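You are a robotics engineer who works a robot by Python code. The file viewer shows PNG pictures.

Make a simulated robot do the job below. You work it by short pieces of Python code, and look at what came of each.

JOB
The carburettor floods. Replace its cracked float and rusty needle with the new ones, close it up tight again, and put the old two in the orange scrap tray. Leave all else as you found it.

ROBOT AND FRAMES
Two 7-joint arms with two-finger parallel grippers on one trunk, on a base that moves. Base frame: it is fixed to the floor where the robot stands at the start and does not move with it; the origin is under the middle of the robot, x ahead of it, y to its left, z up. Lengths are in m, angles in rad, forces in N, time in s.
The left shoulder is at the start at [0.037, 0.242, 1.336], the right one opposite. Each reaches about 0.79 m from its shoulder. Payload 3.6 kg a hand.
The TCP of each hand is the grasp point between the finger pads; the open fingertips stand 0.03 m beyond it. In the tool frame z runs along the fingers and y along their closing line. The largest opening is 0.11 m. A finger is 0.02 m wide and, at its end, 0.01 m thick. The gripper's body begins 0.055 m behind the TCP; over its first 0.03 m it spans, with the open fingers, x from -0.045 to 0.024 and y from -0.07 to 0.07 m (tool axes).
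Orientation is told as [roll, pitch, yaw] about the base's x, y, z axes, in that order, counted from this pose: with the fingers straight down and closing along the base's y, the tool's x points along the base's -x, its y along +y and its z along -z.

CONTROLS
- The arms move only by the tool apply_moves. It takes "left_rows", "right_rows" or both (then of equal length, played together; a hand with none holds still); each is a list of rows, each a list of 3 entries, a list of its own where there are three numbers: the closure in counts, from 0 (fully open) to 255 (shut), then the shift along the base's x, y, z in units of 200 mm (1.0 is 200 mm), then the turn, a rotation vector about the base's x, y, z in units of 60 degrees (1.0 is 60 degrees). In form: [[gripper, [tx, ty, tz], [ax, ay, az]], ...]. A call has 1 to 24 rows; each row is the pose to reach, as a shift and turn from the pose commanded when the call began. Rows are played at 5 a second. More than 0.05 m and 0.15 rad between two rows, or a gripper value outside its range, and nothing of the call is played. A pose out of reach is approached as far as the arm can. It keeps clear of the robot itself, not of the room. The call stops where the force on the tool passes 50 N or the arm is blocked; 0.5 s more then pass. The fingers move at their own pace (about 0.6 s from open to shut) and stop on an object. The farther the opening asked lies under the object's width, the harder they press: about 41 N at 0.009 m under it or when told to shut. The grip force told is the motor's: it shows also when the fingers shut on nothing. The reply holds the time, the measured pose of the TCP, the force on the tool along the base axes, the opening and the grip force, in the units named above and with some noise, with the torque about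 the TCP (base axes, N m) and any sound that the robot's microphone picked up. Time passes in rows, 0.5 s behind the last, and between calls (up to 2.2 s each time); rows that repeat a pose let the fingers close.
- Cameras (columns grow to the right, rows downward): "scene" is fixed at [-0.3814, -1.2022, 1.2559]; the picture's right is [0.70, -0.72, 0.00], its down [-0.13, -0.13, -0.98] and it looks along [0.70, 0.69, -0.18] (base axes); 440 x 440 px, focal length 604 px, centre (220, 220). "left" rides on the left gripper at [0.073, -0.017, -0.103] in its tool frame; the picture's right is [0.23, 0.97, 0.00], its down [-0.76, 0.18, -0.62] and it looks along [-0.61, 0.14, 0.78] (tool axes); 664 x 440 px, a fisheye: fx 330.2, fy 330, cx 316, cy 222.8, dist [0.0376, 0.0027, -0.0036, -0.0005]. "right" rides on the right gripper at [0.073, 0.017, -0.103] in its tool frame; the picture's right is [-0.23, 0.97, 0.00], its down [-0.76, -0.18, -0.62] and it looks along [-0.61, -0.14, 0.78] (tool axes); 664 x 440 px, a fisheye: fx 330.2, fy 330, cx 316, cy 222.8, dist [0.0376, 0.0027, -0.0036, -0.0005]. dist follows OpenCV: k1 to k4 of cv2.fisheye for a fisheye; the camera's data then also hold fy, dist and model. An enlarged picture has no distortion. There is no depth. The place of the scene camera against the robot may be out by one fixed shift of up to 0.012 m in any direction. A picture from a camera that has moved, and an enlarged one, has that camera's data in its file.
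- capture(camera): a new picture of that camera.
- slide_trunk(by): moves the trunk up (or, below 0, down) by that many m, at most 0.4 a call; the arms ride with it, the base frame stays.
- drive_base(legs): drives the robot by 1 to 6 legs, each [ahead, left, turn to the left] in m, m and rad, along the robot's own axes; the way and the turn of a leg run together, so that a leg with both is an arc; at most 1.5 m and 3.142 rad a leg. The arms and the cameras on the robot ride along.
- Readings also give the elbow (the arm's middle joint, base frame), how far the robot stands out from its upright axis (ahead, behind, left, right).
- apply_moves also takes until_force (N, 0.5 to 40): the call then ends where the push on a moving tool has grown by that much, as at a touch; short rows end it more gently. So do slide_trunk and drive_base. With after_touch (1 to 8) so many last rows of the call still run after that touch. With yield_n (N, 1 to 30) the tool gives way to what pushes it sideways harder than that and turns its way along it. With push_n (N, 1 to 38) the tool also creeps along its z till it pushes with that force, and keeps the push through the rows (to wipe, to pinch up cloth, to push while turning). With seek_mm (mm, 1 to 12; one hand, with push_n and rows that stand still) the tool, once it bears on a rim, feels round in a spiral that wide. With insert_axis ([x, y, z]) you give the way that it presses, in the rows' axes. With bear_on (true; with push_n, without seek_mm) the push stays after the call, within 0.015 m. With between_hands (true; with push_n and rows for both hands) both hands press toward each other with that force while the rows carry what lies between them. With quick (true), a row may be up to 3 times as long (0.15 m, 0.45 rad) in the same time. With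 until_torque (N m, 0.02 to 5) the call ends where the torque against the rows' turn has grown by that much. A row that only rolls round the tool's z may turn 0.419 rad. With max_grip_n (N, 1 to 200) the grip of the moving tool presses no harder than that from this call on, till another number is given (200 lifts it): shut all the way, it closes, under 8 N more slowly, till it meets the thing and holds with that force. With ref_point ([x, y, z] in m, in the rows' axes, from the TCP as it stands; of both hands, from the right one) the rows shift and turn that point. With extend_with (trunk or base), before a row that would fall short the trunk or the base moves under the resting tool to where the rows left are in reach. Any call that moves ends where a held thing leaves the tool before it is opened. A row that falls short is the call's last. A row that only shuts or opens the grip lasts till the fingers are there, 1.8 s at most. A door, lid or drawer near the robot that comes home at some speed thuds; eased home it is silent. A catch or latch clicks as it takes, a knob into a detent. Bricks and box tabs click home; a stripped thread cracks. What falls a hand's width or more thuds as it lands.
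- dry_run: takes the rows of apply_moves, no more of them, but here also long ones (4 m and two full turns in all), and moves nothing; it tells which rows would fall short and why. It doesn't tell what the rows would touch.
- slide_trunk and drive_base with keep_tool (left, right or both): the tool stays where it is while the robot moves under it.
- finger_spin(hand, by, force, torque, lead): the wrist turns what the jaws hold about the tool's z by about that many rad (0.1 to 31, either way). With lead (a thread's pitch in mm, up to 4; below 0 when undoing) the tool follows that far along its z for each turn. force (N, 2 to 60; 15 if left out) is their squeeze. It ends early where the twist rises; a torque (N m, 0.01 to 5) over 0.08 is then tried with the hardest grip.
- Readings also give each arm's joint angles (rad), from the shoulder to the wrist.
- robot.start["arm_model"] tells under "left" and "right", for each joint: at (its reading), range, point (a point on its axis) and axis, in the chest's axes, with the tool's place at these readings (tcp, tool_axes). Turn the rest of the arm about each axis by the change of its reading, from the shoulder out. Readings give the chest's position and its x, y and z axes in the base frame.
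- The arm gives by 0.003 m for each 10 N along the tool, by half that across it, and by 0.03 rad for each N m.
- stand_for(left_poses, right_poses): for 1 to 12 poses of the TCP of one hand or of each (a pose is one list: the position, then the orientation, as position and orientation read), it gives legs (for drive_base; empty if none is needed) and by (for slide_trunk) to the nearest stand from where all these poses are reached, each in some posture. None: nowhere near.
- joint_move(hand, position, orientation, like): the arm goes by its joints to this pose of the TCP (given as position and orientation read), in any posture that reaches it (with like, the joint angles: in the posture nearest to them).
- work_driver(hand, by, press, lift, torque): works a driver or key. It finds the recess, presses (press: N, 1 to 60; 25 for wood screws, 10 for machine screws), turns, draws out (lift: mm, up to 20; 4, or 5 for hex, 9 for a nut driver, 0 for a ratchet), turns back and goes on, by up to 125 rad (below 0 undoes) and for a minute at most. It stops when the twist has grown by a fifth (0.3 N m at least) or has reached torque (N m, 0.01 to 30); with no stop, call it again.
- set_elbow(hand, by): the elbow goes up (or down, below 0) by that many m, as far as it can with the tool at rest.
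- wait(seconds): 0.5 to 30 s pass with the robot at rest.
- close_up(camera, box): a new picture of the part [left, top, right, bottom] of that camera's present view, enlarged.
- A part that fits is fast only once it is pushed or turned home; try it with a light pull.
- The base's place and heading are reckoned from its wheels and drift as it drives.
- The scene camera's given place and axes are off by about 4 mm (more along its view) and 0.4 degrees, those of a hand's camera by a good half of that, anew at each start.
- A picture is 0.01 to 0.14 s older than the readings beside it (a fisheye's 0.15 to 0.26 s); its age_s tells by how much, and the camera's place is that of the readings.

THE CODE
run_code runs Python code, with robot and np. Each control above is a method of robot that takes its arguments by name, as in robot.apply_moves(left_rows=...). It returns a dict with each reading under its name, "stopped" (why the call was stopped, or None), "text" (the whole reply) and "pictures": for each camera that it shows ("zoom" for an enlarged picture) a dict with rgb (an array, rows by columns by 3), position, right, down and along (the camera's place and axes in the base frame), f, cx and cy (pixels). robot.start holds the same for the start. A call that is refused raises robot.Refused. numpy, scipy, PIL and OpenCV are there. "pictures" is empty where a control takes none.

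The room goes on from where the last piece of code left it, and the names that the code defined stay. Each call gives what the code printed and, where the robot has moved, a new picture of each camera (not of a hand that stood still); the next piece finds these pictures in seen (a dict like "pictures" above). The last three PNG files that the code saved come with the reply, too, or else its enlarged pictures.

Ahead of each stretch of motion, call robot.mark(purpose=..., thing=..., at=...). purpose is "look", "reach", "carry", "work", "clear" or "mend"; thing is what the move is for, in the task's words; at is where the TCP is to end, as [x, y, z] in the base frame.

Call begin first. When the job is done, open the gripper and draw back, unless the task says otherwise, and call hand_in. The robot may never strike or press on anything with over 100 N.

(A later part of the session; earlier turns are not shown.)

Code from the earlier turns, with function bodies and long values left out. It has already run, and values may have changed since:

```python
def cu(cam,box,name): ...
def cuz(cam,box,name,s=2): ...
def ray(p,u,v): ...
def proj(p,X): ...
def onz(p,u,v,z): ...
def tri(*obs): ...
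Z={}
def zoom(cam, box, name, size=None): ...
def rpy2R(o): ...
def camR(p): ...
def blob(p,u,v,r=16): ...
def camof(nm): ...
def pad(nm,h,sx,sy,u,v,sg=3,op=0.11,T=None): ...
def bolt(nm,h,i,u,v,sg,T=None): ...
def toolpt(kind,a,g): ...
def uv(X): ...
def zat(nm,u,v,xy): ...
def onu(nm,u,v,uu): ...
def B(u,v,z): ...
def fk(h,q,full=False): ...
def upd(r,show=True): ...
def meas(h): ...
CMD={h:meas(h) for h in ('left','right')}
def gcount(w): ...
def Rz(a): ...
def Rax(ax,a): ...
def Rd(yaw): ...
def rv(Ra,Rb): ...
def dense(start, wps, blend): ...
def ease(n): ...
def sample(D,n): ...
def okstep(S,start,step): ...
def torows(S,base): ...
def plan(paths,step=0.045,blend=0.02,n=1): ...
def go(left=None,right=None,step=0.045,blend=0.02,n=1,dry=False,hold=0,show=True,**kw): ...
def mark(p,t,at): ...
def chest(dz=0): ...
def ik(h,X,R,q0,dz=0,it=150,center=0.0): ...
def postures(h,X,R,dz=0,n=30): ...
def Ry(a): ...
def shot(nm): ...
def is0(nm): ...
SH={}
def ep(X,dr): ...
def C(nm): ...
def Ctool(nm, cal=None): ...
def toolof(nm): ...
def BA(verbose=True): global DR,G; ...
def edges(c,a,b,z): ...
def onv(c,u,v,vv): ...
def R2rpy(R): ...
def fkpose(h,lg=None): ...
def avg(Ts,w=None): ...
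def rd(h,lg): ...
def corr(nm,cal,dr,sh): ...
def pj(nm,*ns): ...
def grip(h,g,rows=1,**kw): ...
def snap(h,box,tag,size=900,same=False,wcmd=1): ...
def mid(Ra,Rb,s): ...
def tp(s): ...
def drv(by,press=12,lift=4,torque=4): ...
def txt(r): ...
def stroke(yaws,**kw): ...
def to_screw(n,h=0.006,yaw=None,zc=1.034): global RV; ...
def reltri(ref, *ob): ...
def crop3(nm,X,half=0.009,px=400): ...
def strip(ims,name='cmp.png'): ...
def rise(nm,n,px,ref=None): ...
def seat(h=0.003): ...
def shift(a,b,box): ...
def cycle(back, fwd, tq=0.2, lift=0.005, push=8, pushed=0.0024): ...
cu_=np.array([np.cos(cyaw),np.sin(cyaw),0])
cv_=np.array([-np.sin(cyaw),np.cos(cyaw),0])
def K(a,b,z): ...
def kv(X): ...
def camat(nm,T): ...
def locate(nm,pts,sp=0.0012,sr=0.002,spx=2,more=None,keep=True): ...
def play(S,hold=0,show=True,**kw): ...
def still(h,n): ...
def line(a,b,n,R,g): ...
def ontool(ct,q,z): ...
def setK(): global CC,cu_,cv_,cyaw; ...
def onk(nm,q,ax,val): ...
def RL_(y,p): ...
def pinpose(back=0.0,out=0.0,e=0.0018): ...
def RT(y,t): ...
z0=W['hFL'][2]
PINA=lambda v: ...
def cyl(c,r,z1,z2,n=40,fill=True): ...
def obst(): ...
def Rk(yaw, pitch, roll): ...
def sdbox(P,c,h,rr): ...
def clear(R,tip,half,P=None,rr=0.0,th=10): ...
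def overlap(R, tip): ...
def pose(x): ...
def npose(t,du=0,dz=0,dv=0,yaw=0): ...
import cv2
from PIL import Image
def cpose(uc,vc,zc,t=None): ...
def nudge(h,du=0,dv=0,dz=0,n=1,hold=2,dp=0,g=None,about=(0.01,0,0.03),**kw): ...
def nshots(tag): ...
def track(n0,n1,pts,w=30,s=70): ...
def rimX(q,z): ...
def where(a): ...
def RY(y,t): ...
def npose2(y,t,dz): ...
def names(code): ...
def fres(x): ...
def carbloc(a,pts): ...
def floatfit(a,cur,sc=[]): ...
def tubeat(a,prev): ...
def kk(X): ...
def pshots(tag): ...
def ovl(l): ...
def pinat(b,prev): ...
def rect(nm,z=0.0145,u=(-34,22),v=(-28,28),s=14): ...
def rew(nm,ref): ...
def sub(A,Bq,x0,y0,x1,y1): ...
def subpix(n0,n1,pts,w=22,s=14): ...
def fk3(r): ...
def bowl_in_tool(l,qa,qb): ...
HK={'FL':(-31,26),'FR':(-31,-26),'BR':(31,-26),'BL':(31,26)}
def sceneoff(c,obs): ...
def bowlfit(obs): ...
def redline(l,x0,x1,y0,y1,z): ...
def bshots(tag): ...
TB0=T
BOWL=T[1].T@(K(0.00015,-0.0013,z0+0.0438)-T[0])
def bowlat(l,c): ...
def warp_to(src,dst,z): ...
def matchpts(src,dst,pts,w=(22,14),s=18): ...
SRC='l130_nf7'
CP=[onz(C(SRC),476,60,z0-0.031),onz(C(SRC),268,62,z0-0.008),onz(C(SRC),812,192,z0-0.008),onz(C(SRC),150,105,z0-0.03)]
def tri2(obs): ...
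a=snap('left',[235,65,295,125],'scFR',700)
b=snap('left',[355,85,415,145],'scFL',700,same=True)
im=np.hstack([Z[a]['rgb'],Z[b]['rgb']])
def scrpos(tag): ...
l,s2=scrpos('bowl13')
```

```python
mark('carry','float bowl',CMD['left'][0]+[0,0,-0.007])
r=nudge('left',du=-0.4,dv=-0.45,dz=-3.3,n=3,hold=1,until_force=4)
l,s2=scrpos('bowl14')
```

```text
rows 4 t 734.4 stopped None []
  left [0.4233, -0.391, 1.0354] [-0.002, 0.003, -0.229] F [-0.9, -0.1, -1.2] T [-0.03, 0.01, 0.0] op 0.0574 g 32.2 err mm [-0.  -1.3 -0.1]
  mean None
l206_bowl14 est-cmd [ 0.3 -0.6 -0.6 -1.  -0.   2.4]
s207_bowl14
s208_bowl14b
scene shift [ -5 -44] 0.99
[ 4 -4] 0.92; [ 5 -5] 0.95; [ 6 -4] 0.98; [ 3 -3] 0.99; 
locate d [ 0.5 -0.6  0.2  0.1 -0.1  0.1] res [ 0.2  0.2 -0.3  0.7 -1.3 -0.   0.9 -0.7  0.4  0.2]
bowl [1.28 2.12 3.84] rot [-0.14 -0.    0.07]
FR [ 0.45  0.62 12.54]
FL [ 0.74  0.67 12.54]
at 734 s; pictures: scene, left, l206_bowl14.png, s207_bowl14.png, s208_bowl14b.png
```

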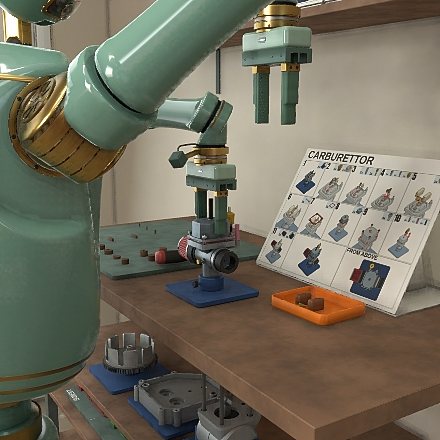

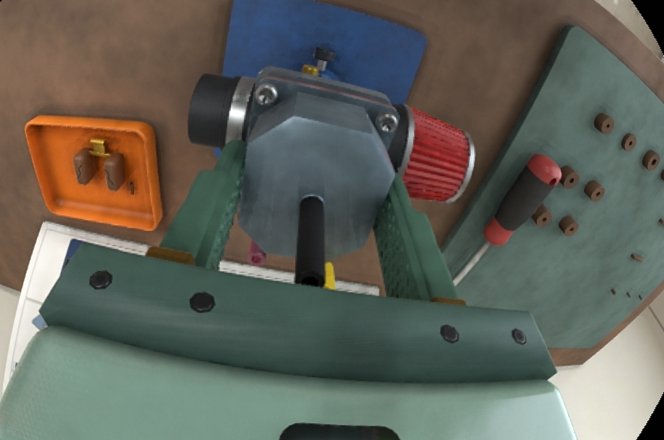

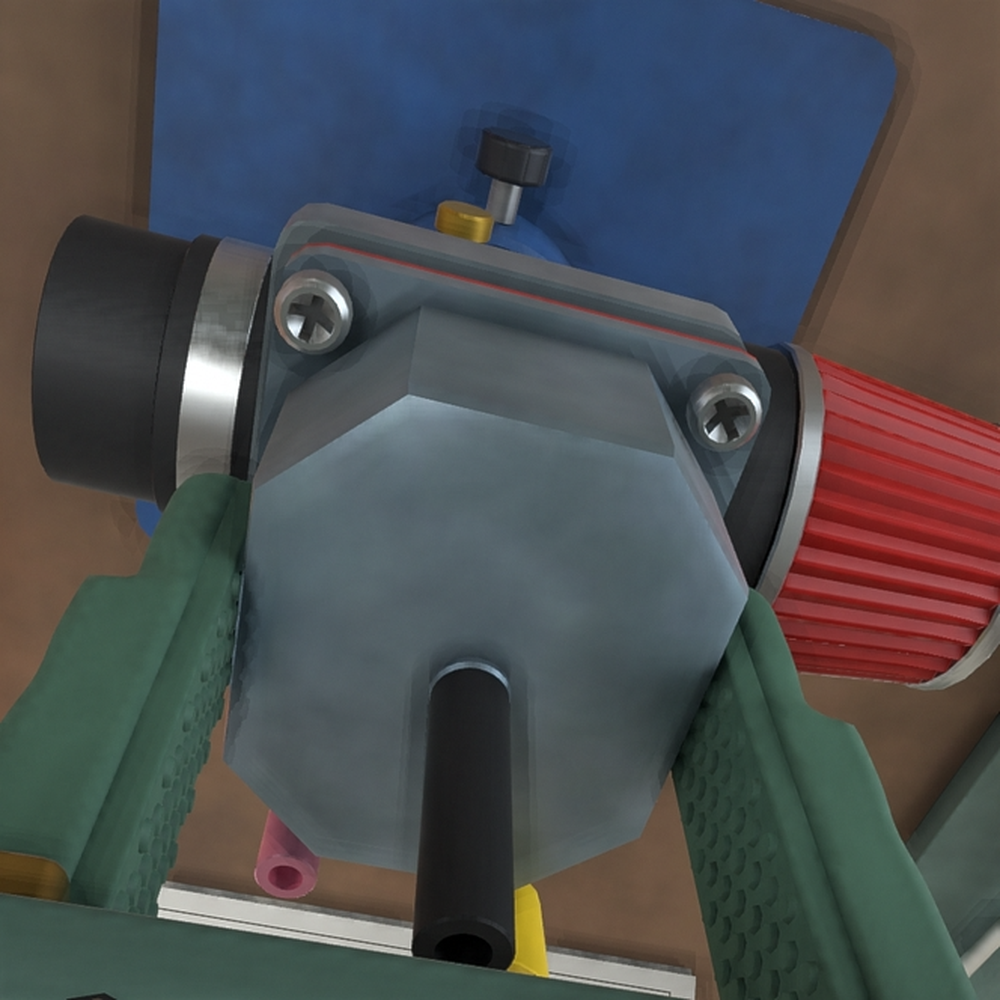

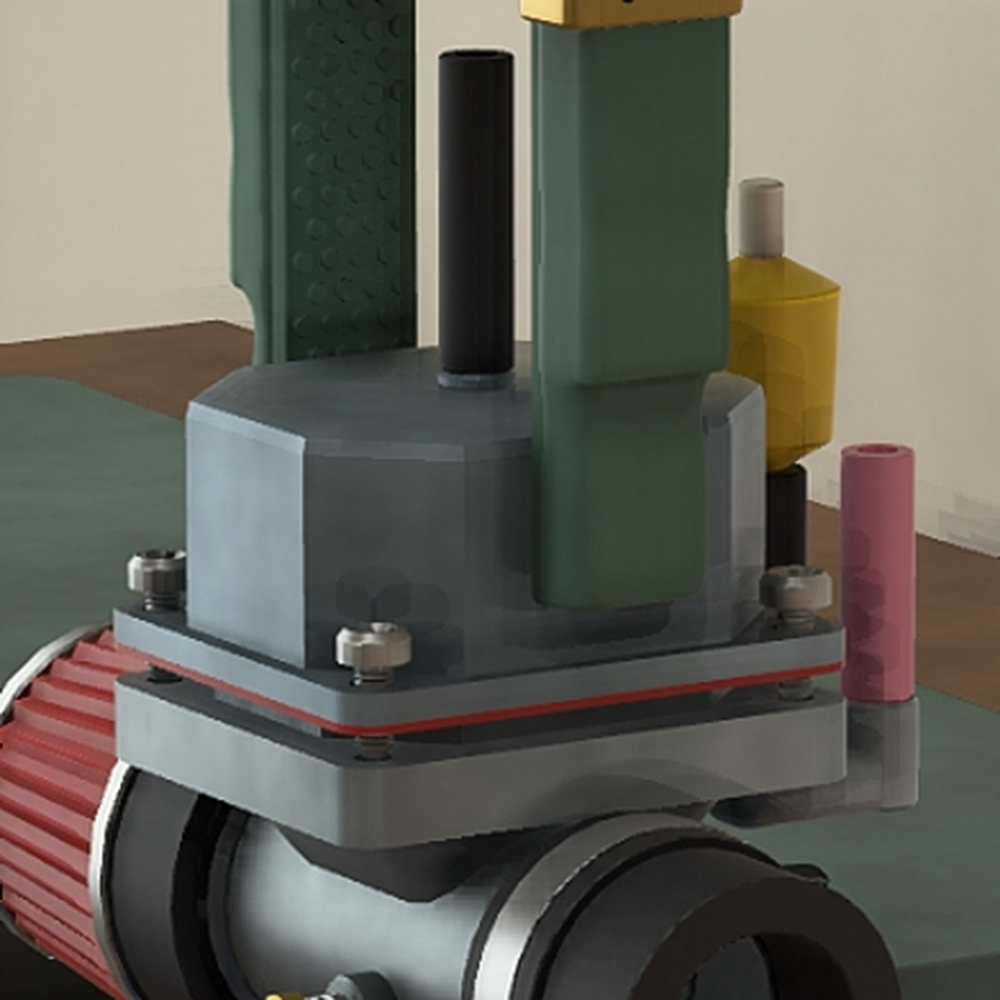

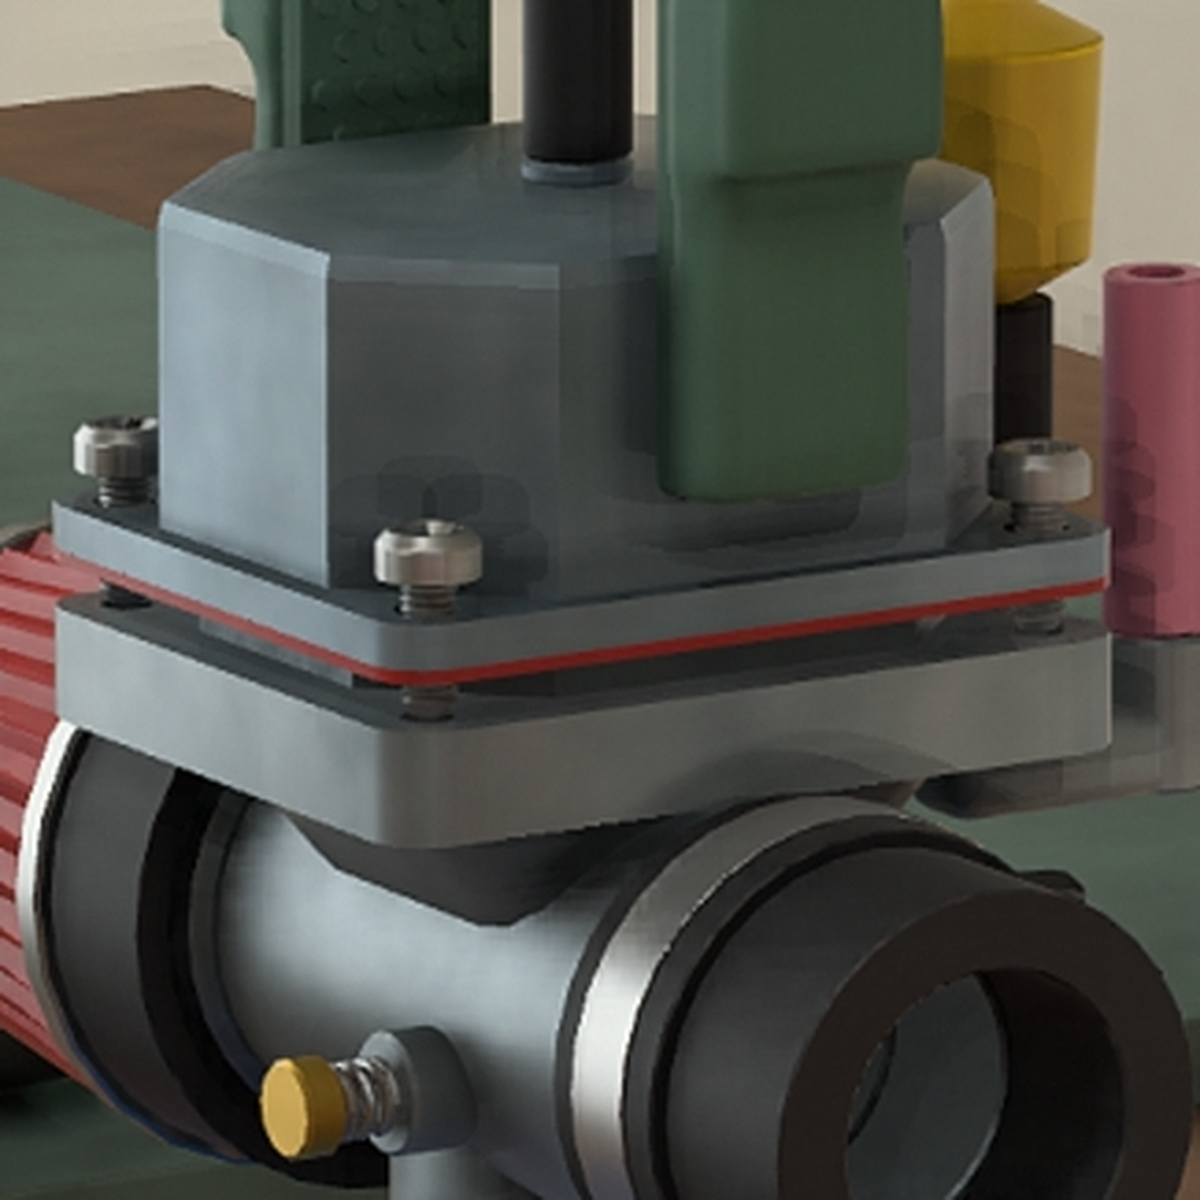

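```python
a=snap('left',[235,65,295,125],'scFR',700)
b=snap('left',[355,85,415,145],'scFL',700,same=True)
rr=snap('right',[490,20,580,110],'bowl14',1000)
im=np.hstack([Z[a]['rgb'],Z[b]['rgb']]); Image.fromarray(im).save('cmp.png')
rows_=[]
for k in ['s187_pre2','s190_bowl9b','s198_bowl11b','s202_bowl12b','s205_bowl13b','s208_bowl14b']:
    I=Z[k]['rgb']; rows_.append(np.vstack([cv2.resize(I[y:y+70,x:x+90],None,fx=2.6,fy=2.6,interpolation=cv2.INTER_CUBIC) for x,y in [(80,560),(384,670),(993,585)]]))
Image.fromarray(np.hstack(rows_)).save('cmp2.png')
```

```text
l209_scFR est-cmd [ 0.3 -0.6 -0.6 -1.  -0.   2.4]
l209_scFL
r210_bowl14 est-cmd [ 0.1 -0.1  0.5  0.1 -0.4 -3. ]
at 734 s; pictures: r210_bowl14.png, cmp.png, cmp2.png
```

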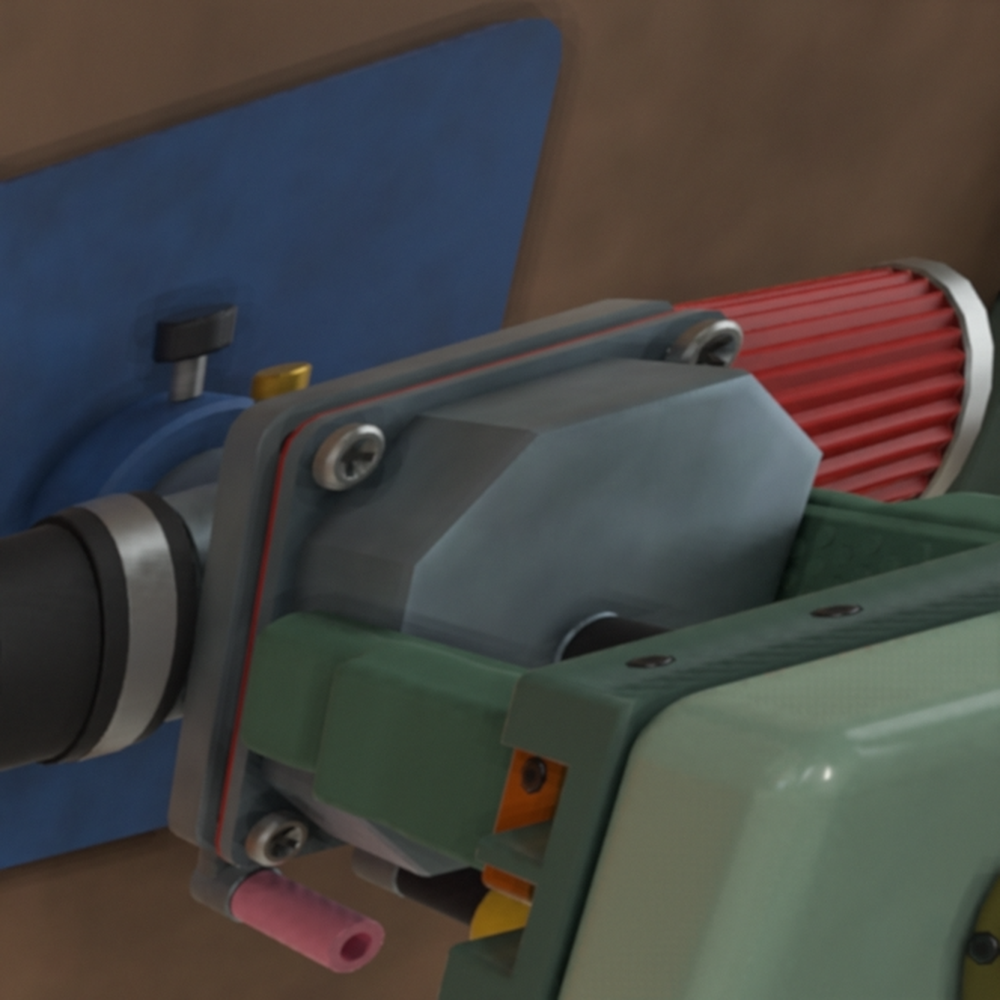

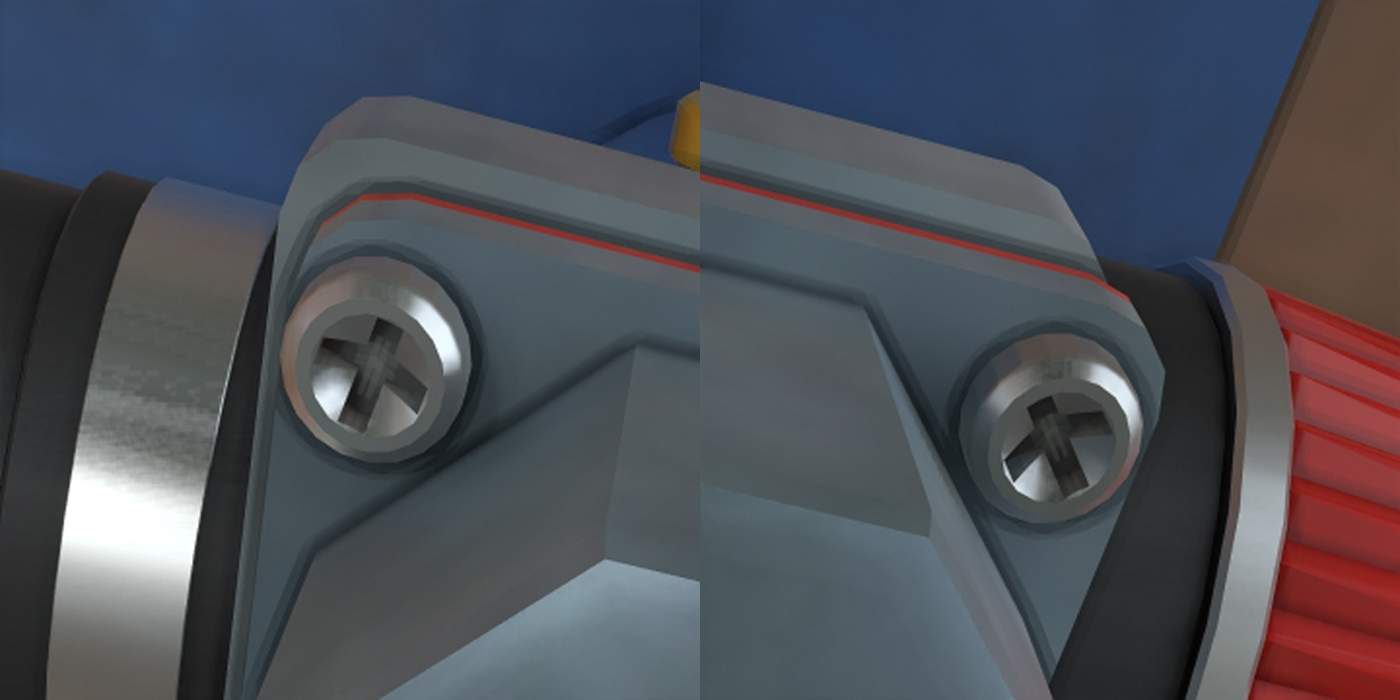

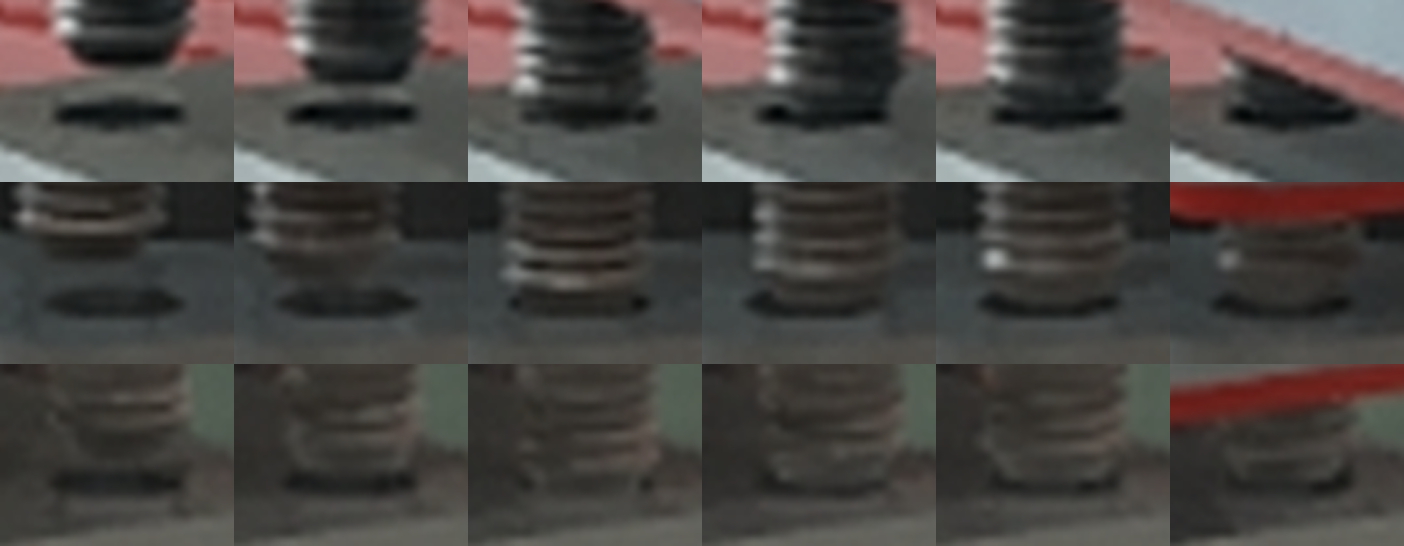

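```python
print(shot(a),shot('l206_bowl14'),shot(a) in SH)
SH[shot(a)]=SH[shot('l206_bowl14')]
def rectk(nm,c,z,half=9,s=30):
    n=int(2*half*s); x,y=np.meshgrid(np.arange(n),np.arange(n))
    P=K(c[0]/1000,c[1]/1000,z0+z/1000)+((y-n/2)/s/1000)[...,None]*cu_+((x-n/2)/s/1000)[...,None]*cv_
    c1=C(nm); Q=P-c1['position']; wv=Q@c1['along']
    im=cv2.remap(Z[nm]['rgb'],(c1['f']*(Q@c1['right'])/wv+c1['cx']).astype(np.float32),(c1['f']*(Q@c1['down'])/wv+c1['cy']).astype(np.float32),cv2.INTER_CUBIC).copy()
    m=n//2
    cv2.line(im,(m-12,m),(m+12,m),(0,255,0),1); cv2.line(im,(m,m-12),(m,m+12),(0,255,0),1)
    for r_ in (2.25,3.1): cv2.circle(im,(m,m),int(r_*s),(255,255,0),1)
    cv2.line(im,(0,m-6*s),(n,m-6*s),(0,255,255),1)
    for sg in (-1,1): cv2.line(im,(m+sg*6*s,0),(m+sg*6*s,n),(0,255,255),1)
    return im
im=np.vstack([np.hstack([rectk(SRC,HK[k],0,8),rectk(n,HK[k],0,8),rectk(n,HK[k],16.1,8)]) for k,n in (('FR',a),('FL',b))])
Image.fromarray(im).save('cmp.png')
```

```text
l209 l206 False
at 734 s; pictures: cmp.png
```

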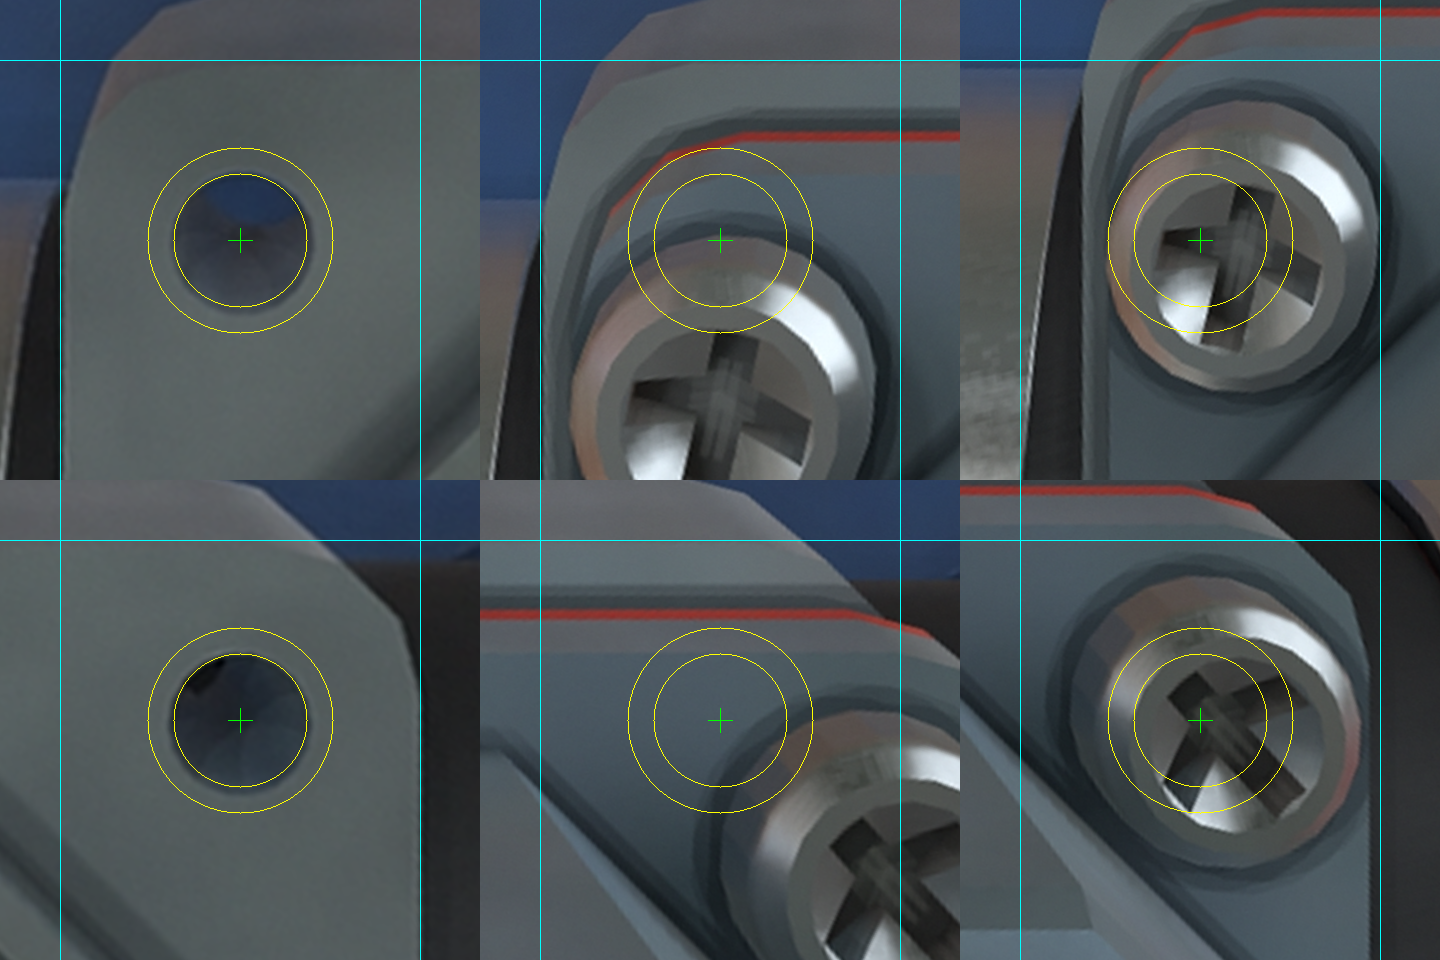

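```python
ks=[k for k in Z if k[0] in 'lr' and k[1:4].isdigit() and 128<=int(k[1:4])<=182]
print([(k,int(Z[k]['f'])) for k in ks])
def rectb(nm,z,half=42,s=11):
    n=int(2*half*s); x,y=np.meshgrid(np.arange(n),np.arange(n))
    P=K(0,0,z0+z/1000)+((y-n/2)/s/1000)[...,None]*cu_+((x-n/2)/s/1000)[...,None]*cv_
    c1=C(nm); Q=P-c1['position']; wv=Q@c1['along']
    im=cv2.remap(Z[nm]['rgb'],(c1['f']*(Q@c1['right'])/wv+c1['cx']).astype(np.float32),(c1['f']*(Q@c1['down'])/wv+c1['cy']).astype(np.float32),cv2.INTER_CUBIC).copy()
    for t in range(-40,41,10):
        p=int(n/2+t*s); cv2.line(im,(p,0),(p,n),(0,255,255),1); cv2.line(im,(0,p),(n,p),(0,255,255),1)
    return im
Image.fromarray(rectb(SRC,3)).save('cmp.png')
```

```text
[('l128_nf6', 1486), ('l130_nf7', 1486), ('l132_nf8', 1486), ('r134_pin', 1510), ('l136_pin', 492), ('r137_pin2', 1510), ('l138_pin2', 492), ('r139_pin3', 1510), ('l140_pin3', 492), ('r141_pin4', 1510), ('l142_pin4', 492), ('r143_pin5', 1510), ('l144_pin5', 492), ('r145_pin5b', 1842), ('r146_pin6', 1510), ('l147_pin6', 492), ('r148_pin6b', 1842), ('r149_pin7', 1510), ('l150_pin7', 492), ('r151_pin7b', 1842), ('r152_pin8', 1510), ('l153_pin8', 492), ('r154_pin8b', 1842), ('r155_pin9', 1510), ('l156_pin9', 492), ('r157_pin9b', 1842), ('r158_pin10', 1510), ('l159_pin10', 492), ('r160_pin11', 1510), ('l161_pin11', 492), ('r162_pin11b', 1842), ('r163_pin12b', 1842), ('r164_pin13b', 1842), ('l165_pin13', 492), ('r166_pin14b', 1842), ('r167_pin15b', 1842), ('r168_sq', 1435), ('l169_bowl2', 837), ('r170_sq2', 1486), ('l171_bowl3', 856), ('r172_sq3', 1486), ('r173_sq4', 1486), ('l174_bowl4', 856), ('l175_bowl5', 856), ('l177_bowl6', 1079), ('l179_bowl7', 1079), ('l181_bowl8', 1079)]
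at 734 s; pictures: cmp.png
```

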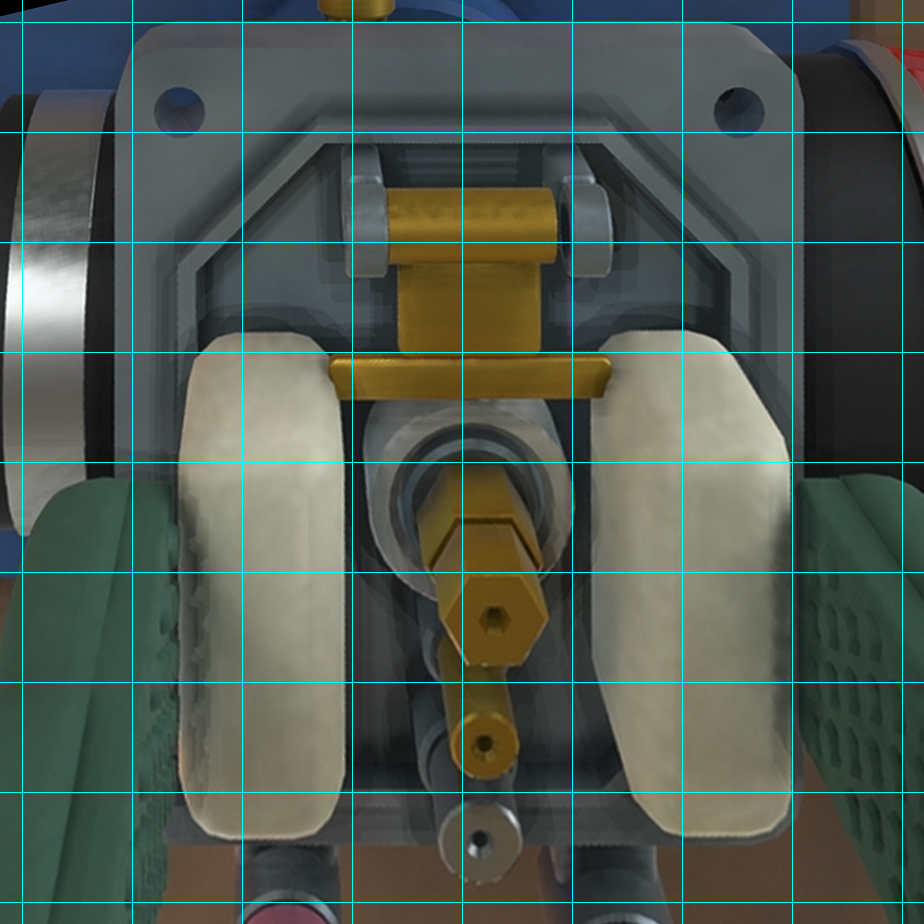

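```python
mark('mend','float bowl',CMD['left'][0]+(-0.0018*cu_-0.0028*cv_))
r=nudge('left',du=-1.8,dv=-2.8,dz=0.3,n=4,hold=1,until_force=4)
l,s2=scrpos('bowl15')
```

```text
rows 5 t 735.7 stopped None []
  left [0.4227, -0.3947, 1.034] [-0.002, 0.003, -0.231] F [-0.4, 0.0, -1.9] T [0.01, 0.04, 0.01] op 0.0574 g 32.8 err mm [ 1.8 -2.7 -1.8]
  mean None
l211_bowl15 est-cmd [ 1.3 -1.6 -1.3 -1.5  0.   1.5]
s212_bowl15
s213_bowl15b
scene shift [  0 -38] 0.99
[0 0] 0.94; [ 2 -1] 0.88; [ 1 -1] 0.92; [1 0] 0.99; 
locate d [-0.  -0.2  0.6  0.6  0.3 -0.4] res [ 1.  -0.7 -0.2  0.3 -0.6 -0.3  0.8 -0.6 -0.9  0.4]
bowl [-0.16 -0.89  4.02] rot [-0.14  0.02 -0.02]
FR [-1.09 -2.34 12.72]
FL [-0.72 -2.31 12.72]
at 736 s; pictures: scene, l211_bowl15.png, s212_bowl15.png, s213_bowl15b.png
```

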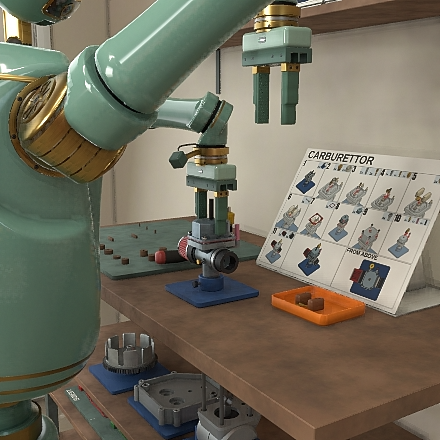

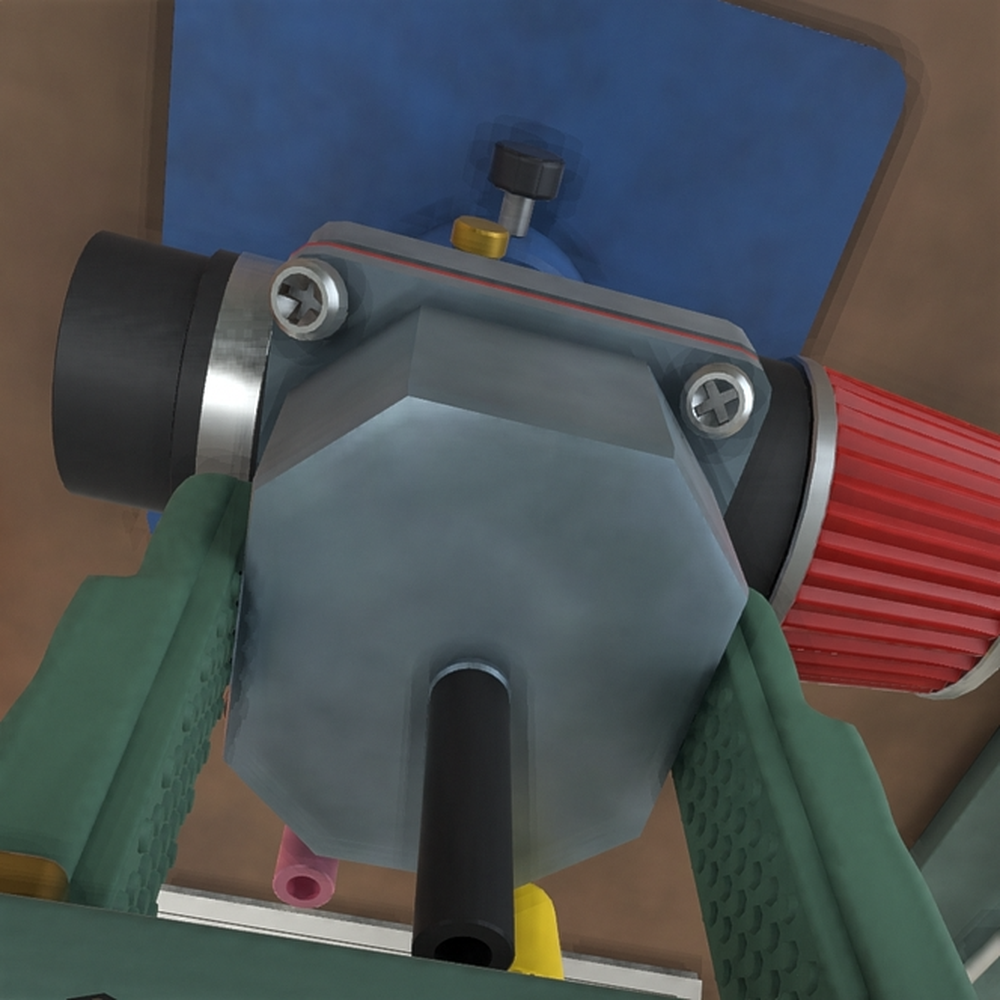

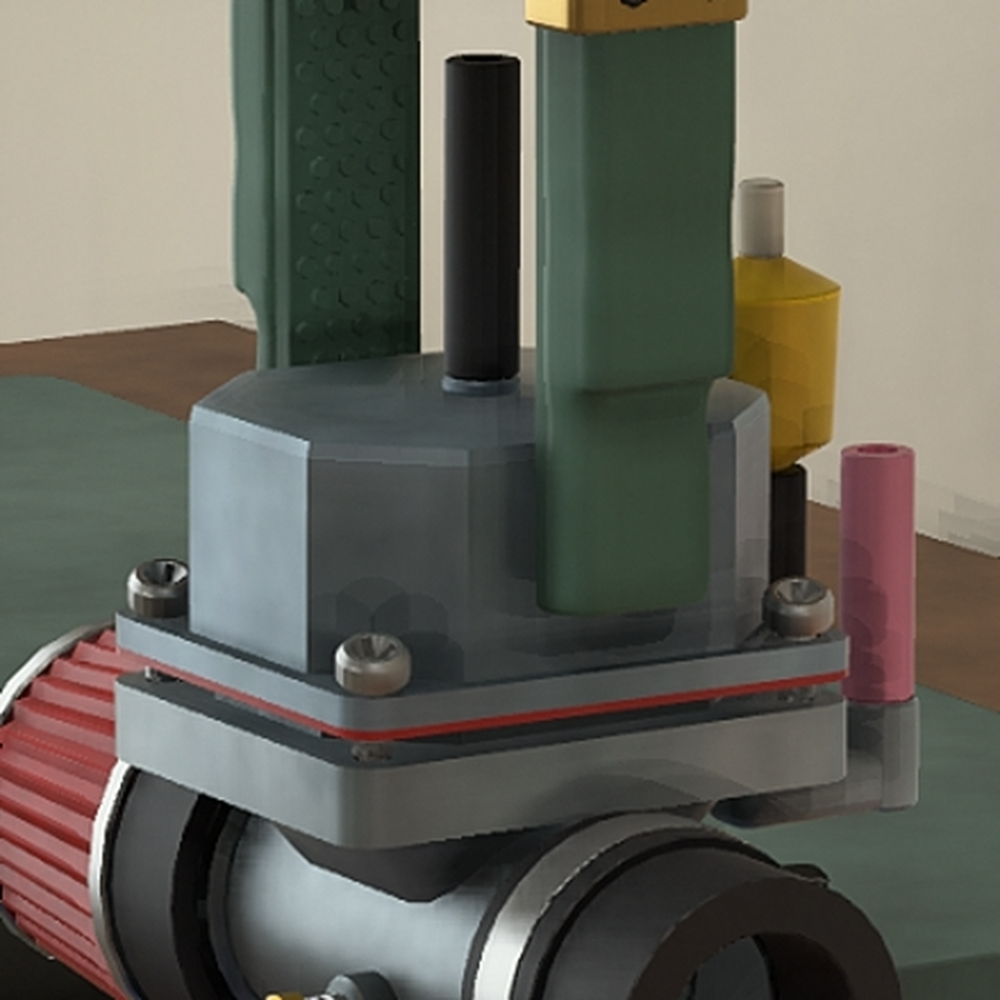

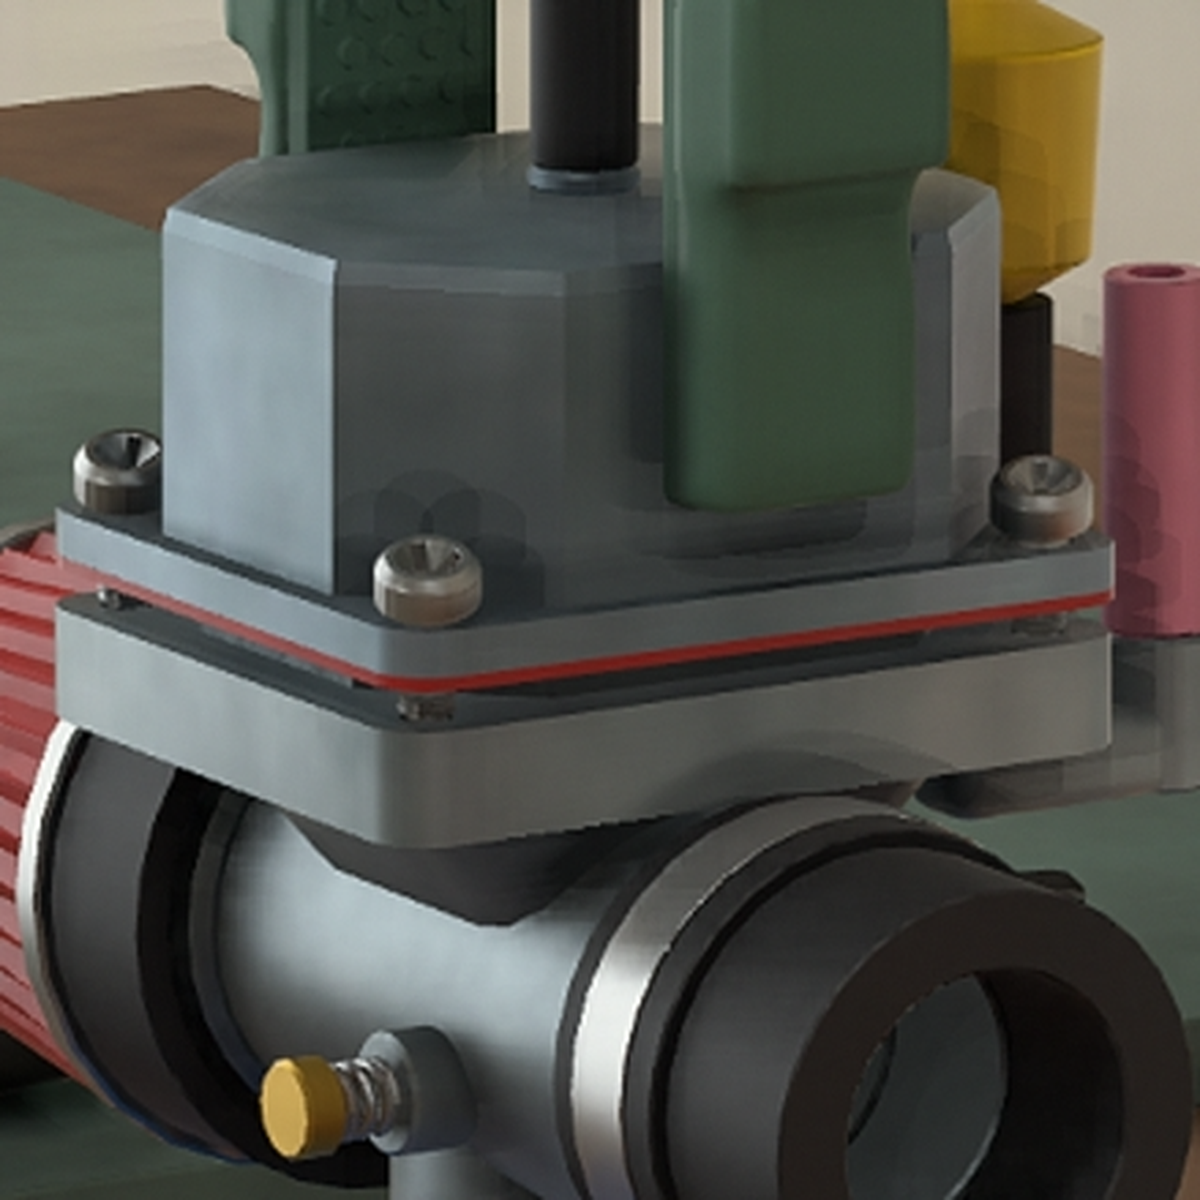

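```python
r=nudge('left',du=0,dv=0.1,dz=1.9,n=3,hold=1)
l,s2=scrpos('bowl16')
```

```text
rows 4 t 736.6 stopped None []
  left [0.4229, -0.3948, 1.0342] [-0.006, 0.009, -0.229] F [1.4, 2.0, -6.5] T [-0.02, 0.14, 0.06] op 0.0574 g 32.4 err mm [ 1.9 -2.9 -3.5]
  mean None
l214_bowl16 est-cmd [ 1.1 -1.9 -1.6 -1.7  2.6  2.3]
s215_bowl16
s216_bowl16b
scene shift [  5 -60] 0.99
[ 5 -4] 0.95; [ 6 -5] 0.83; [ 6 -4] 0.94; [ 5 -4] 0.99; 
locate d [ 0.3 -0.7  1.1 -0.2 -0.3  0.5] res [-0.1  0.1  0.3  0.5 -1.8 -0.5  0.8 -0.1  0.5  0.5]
bowl [ 0.11 -1.52  6.07] rot [-0.2   0.13  0.08]
FR [-0.64 -3.02 14.77]
FL [-0.39 -2.95 14.77]
at 738 s; pictures: scene, l214_bowl16.png, s215_bowl16.png, s216_bowl16b.png
```

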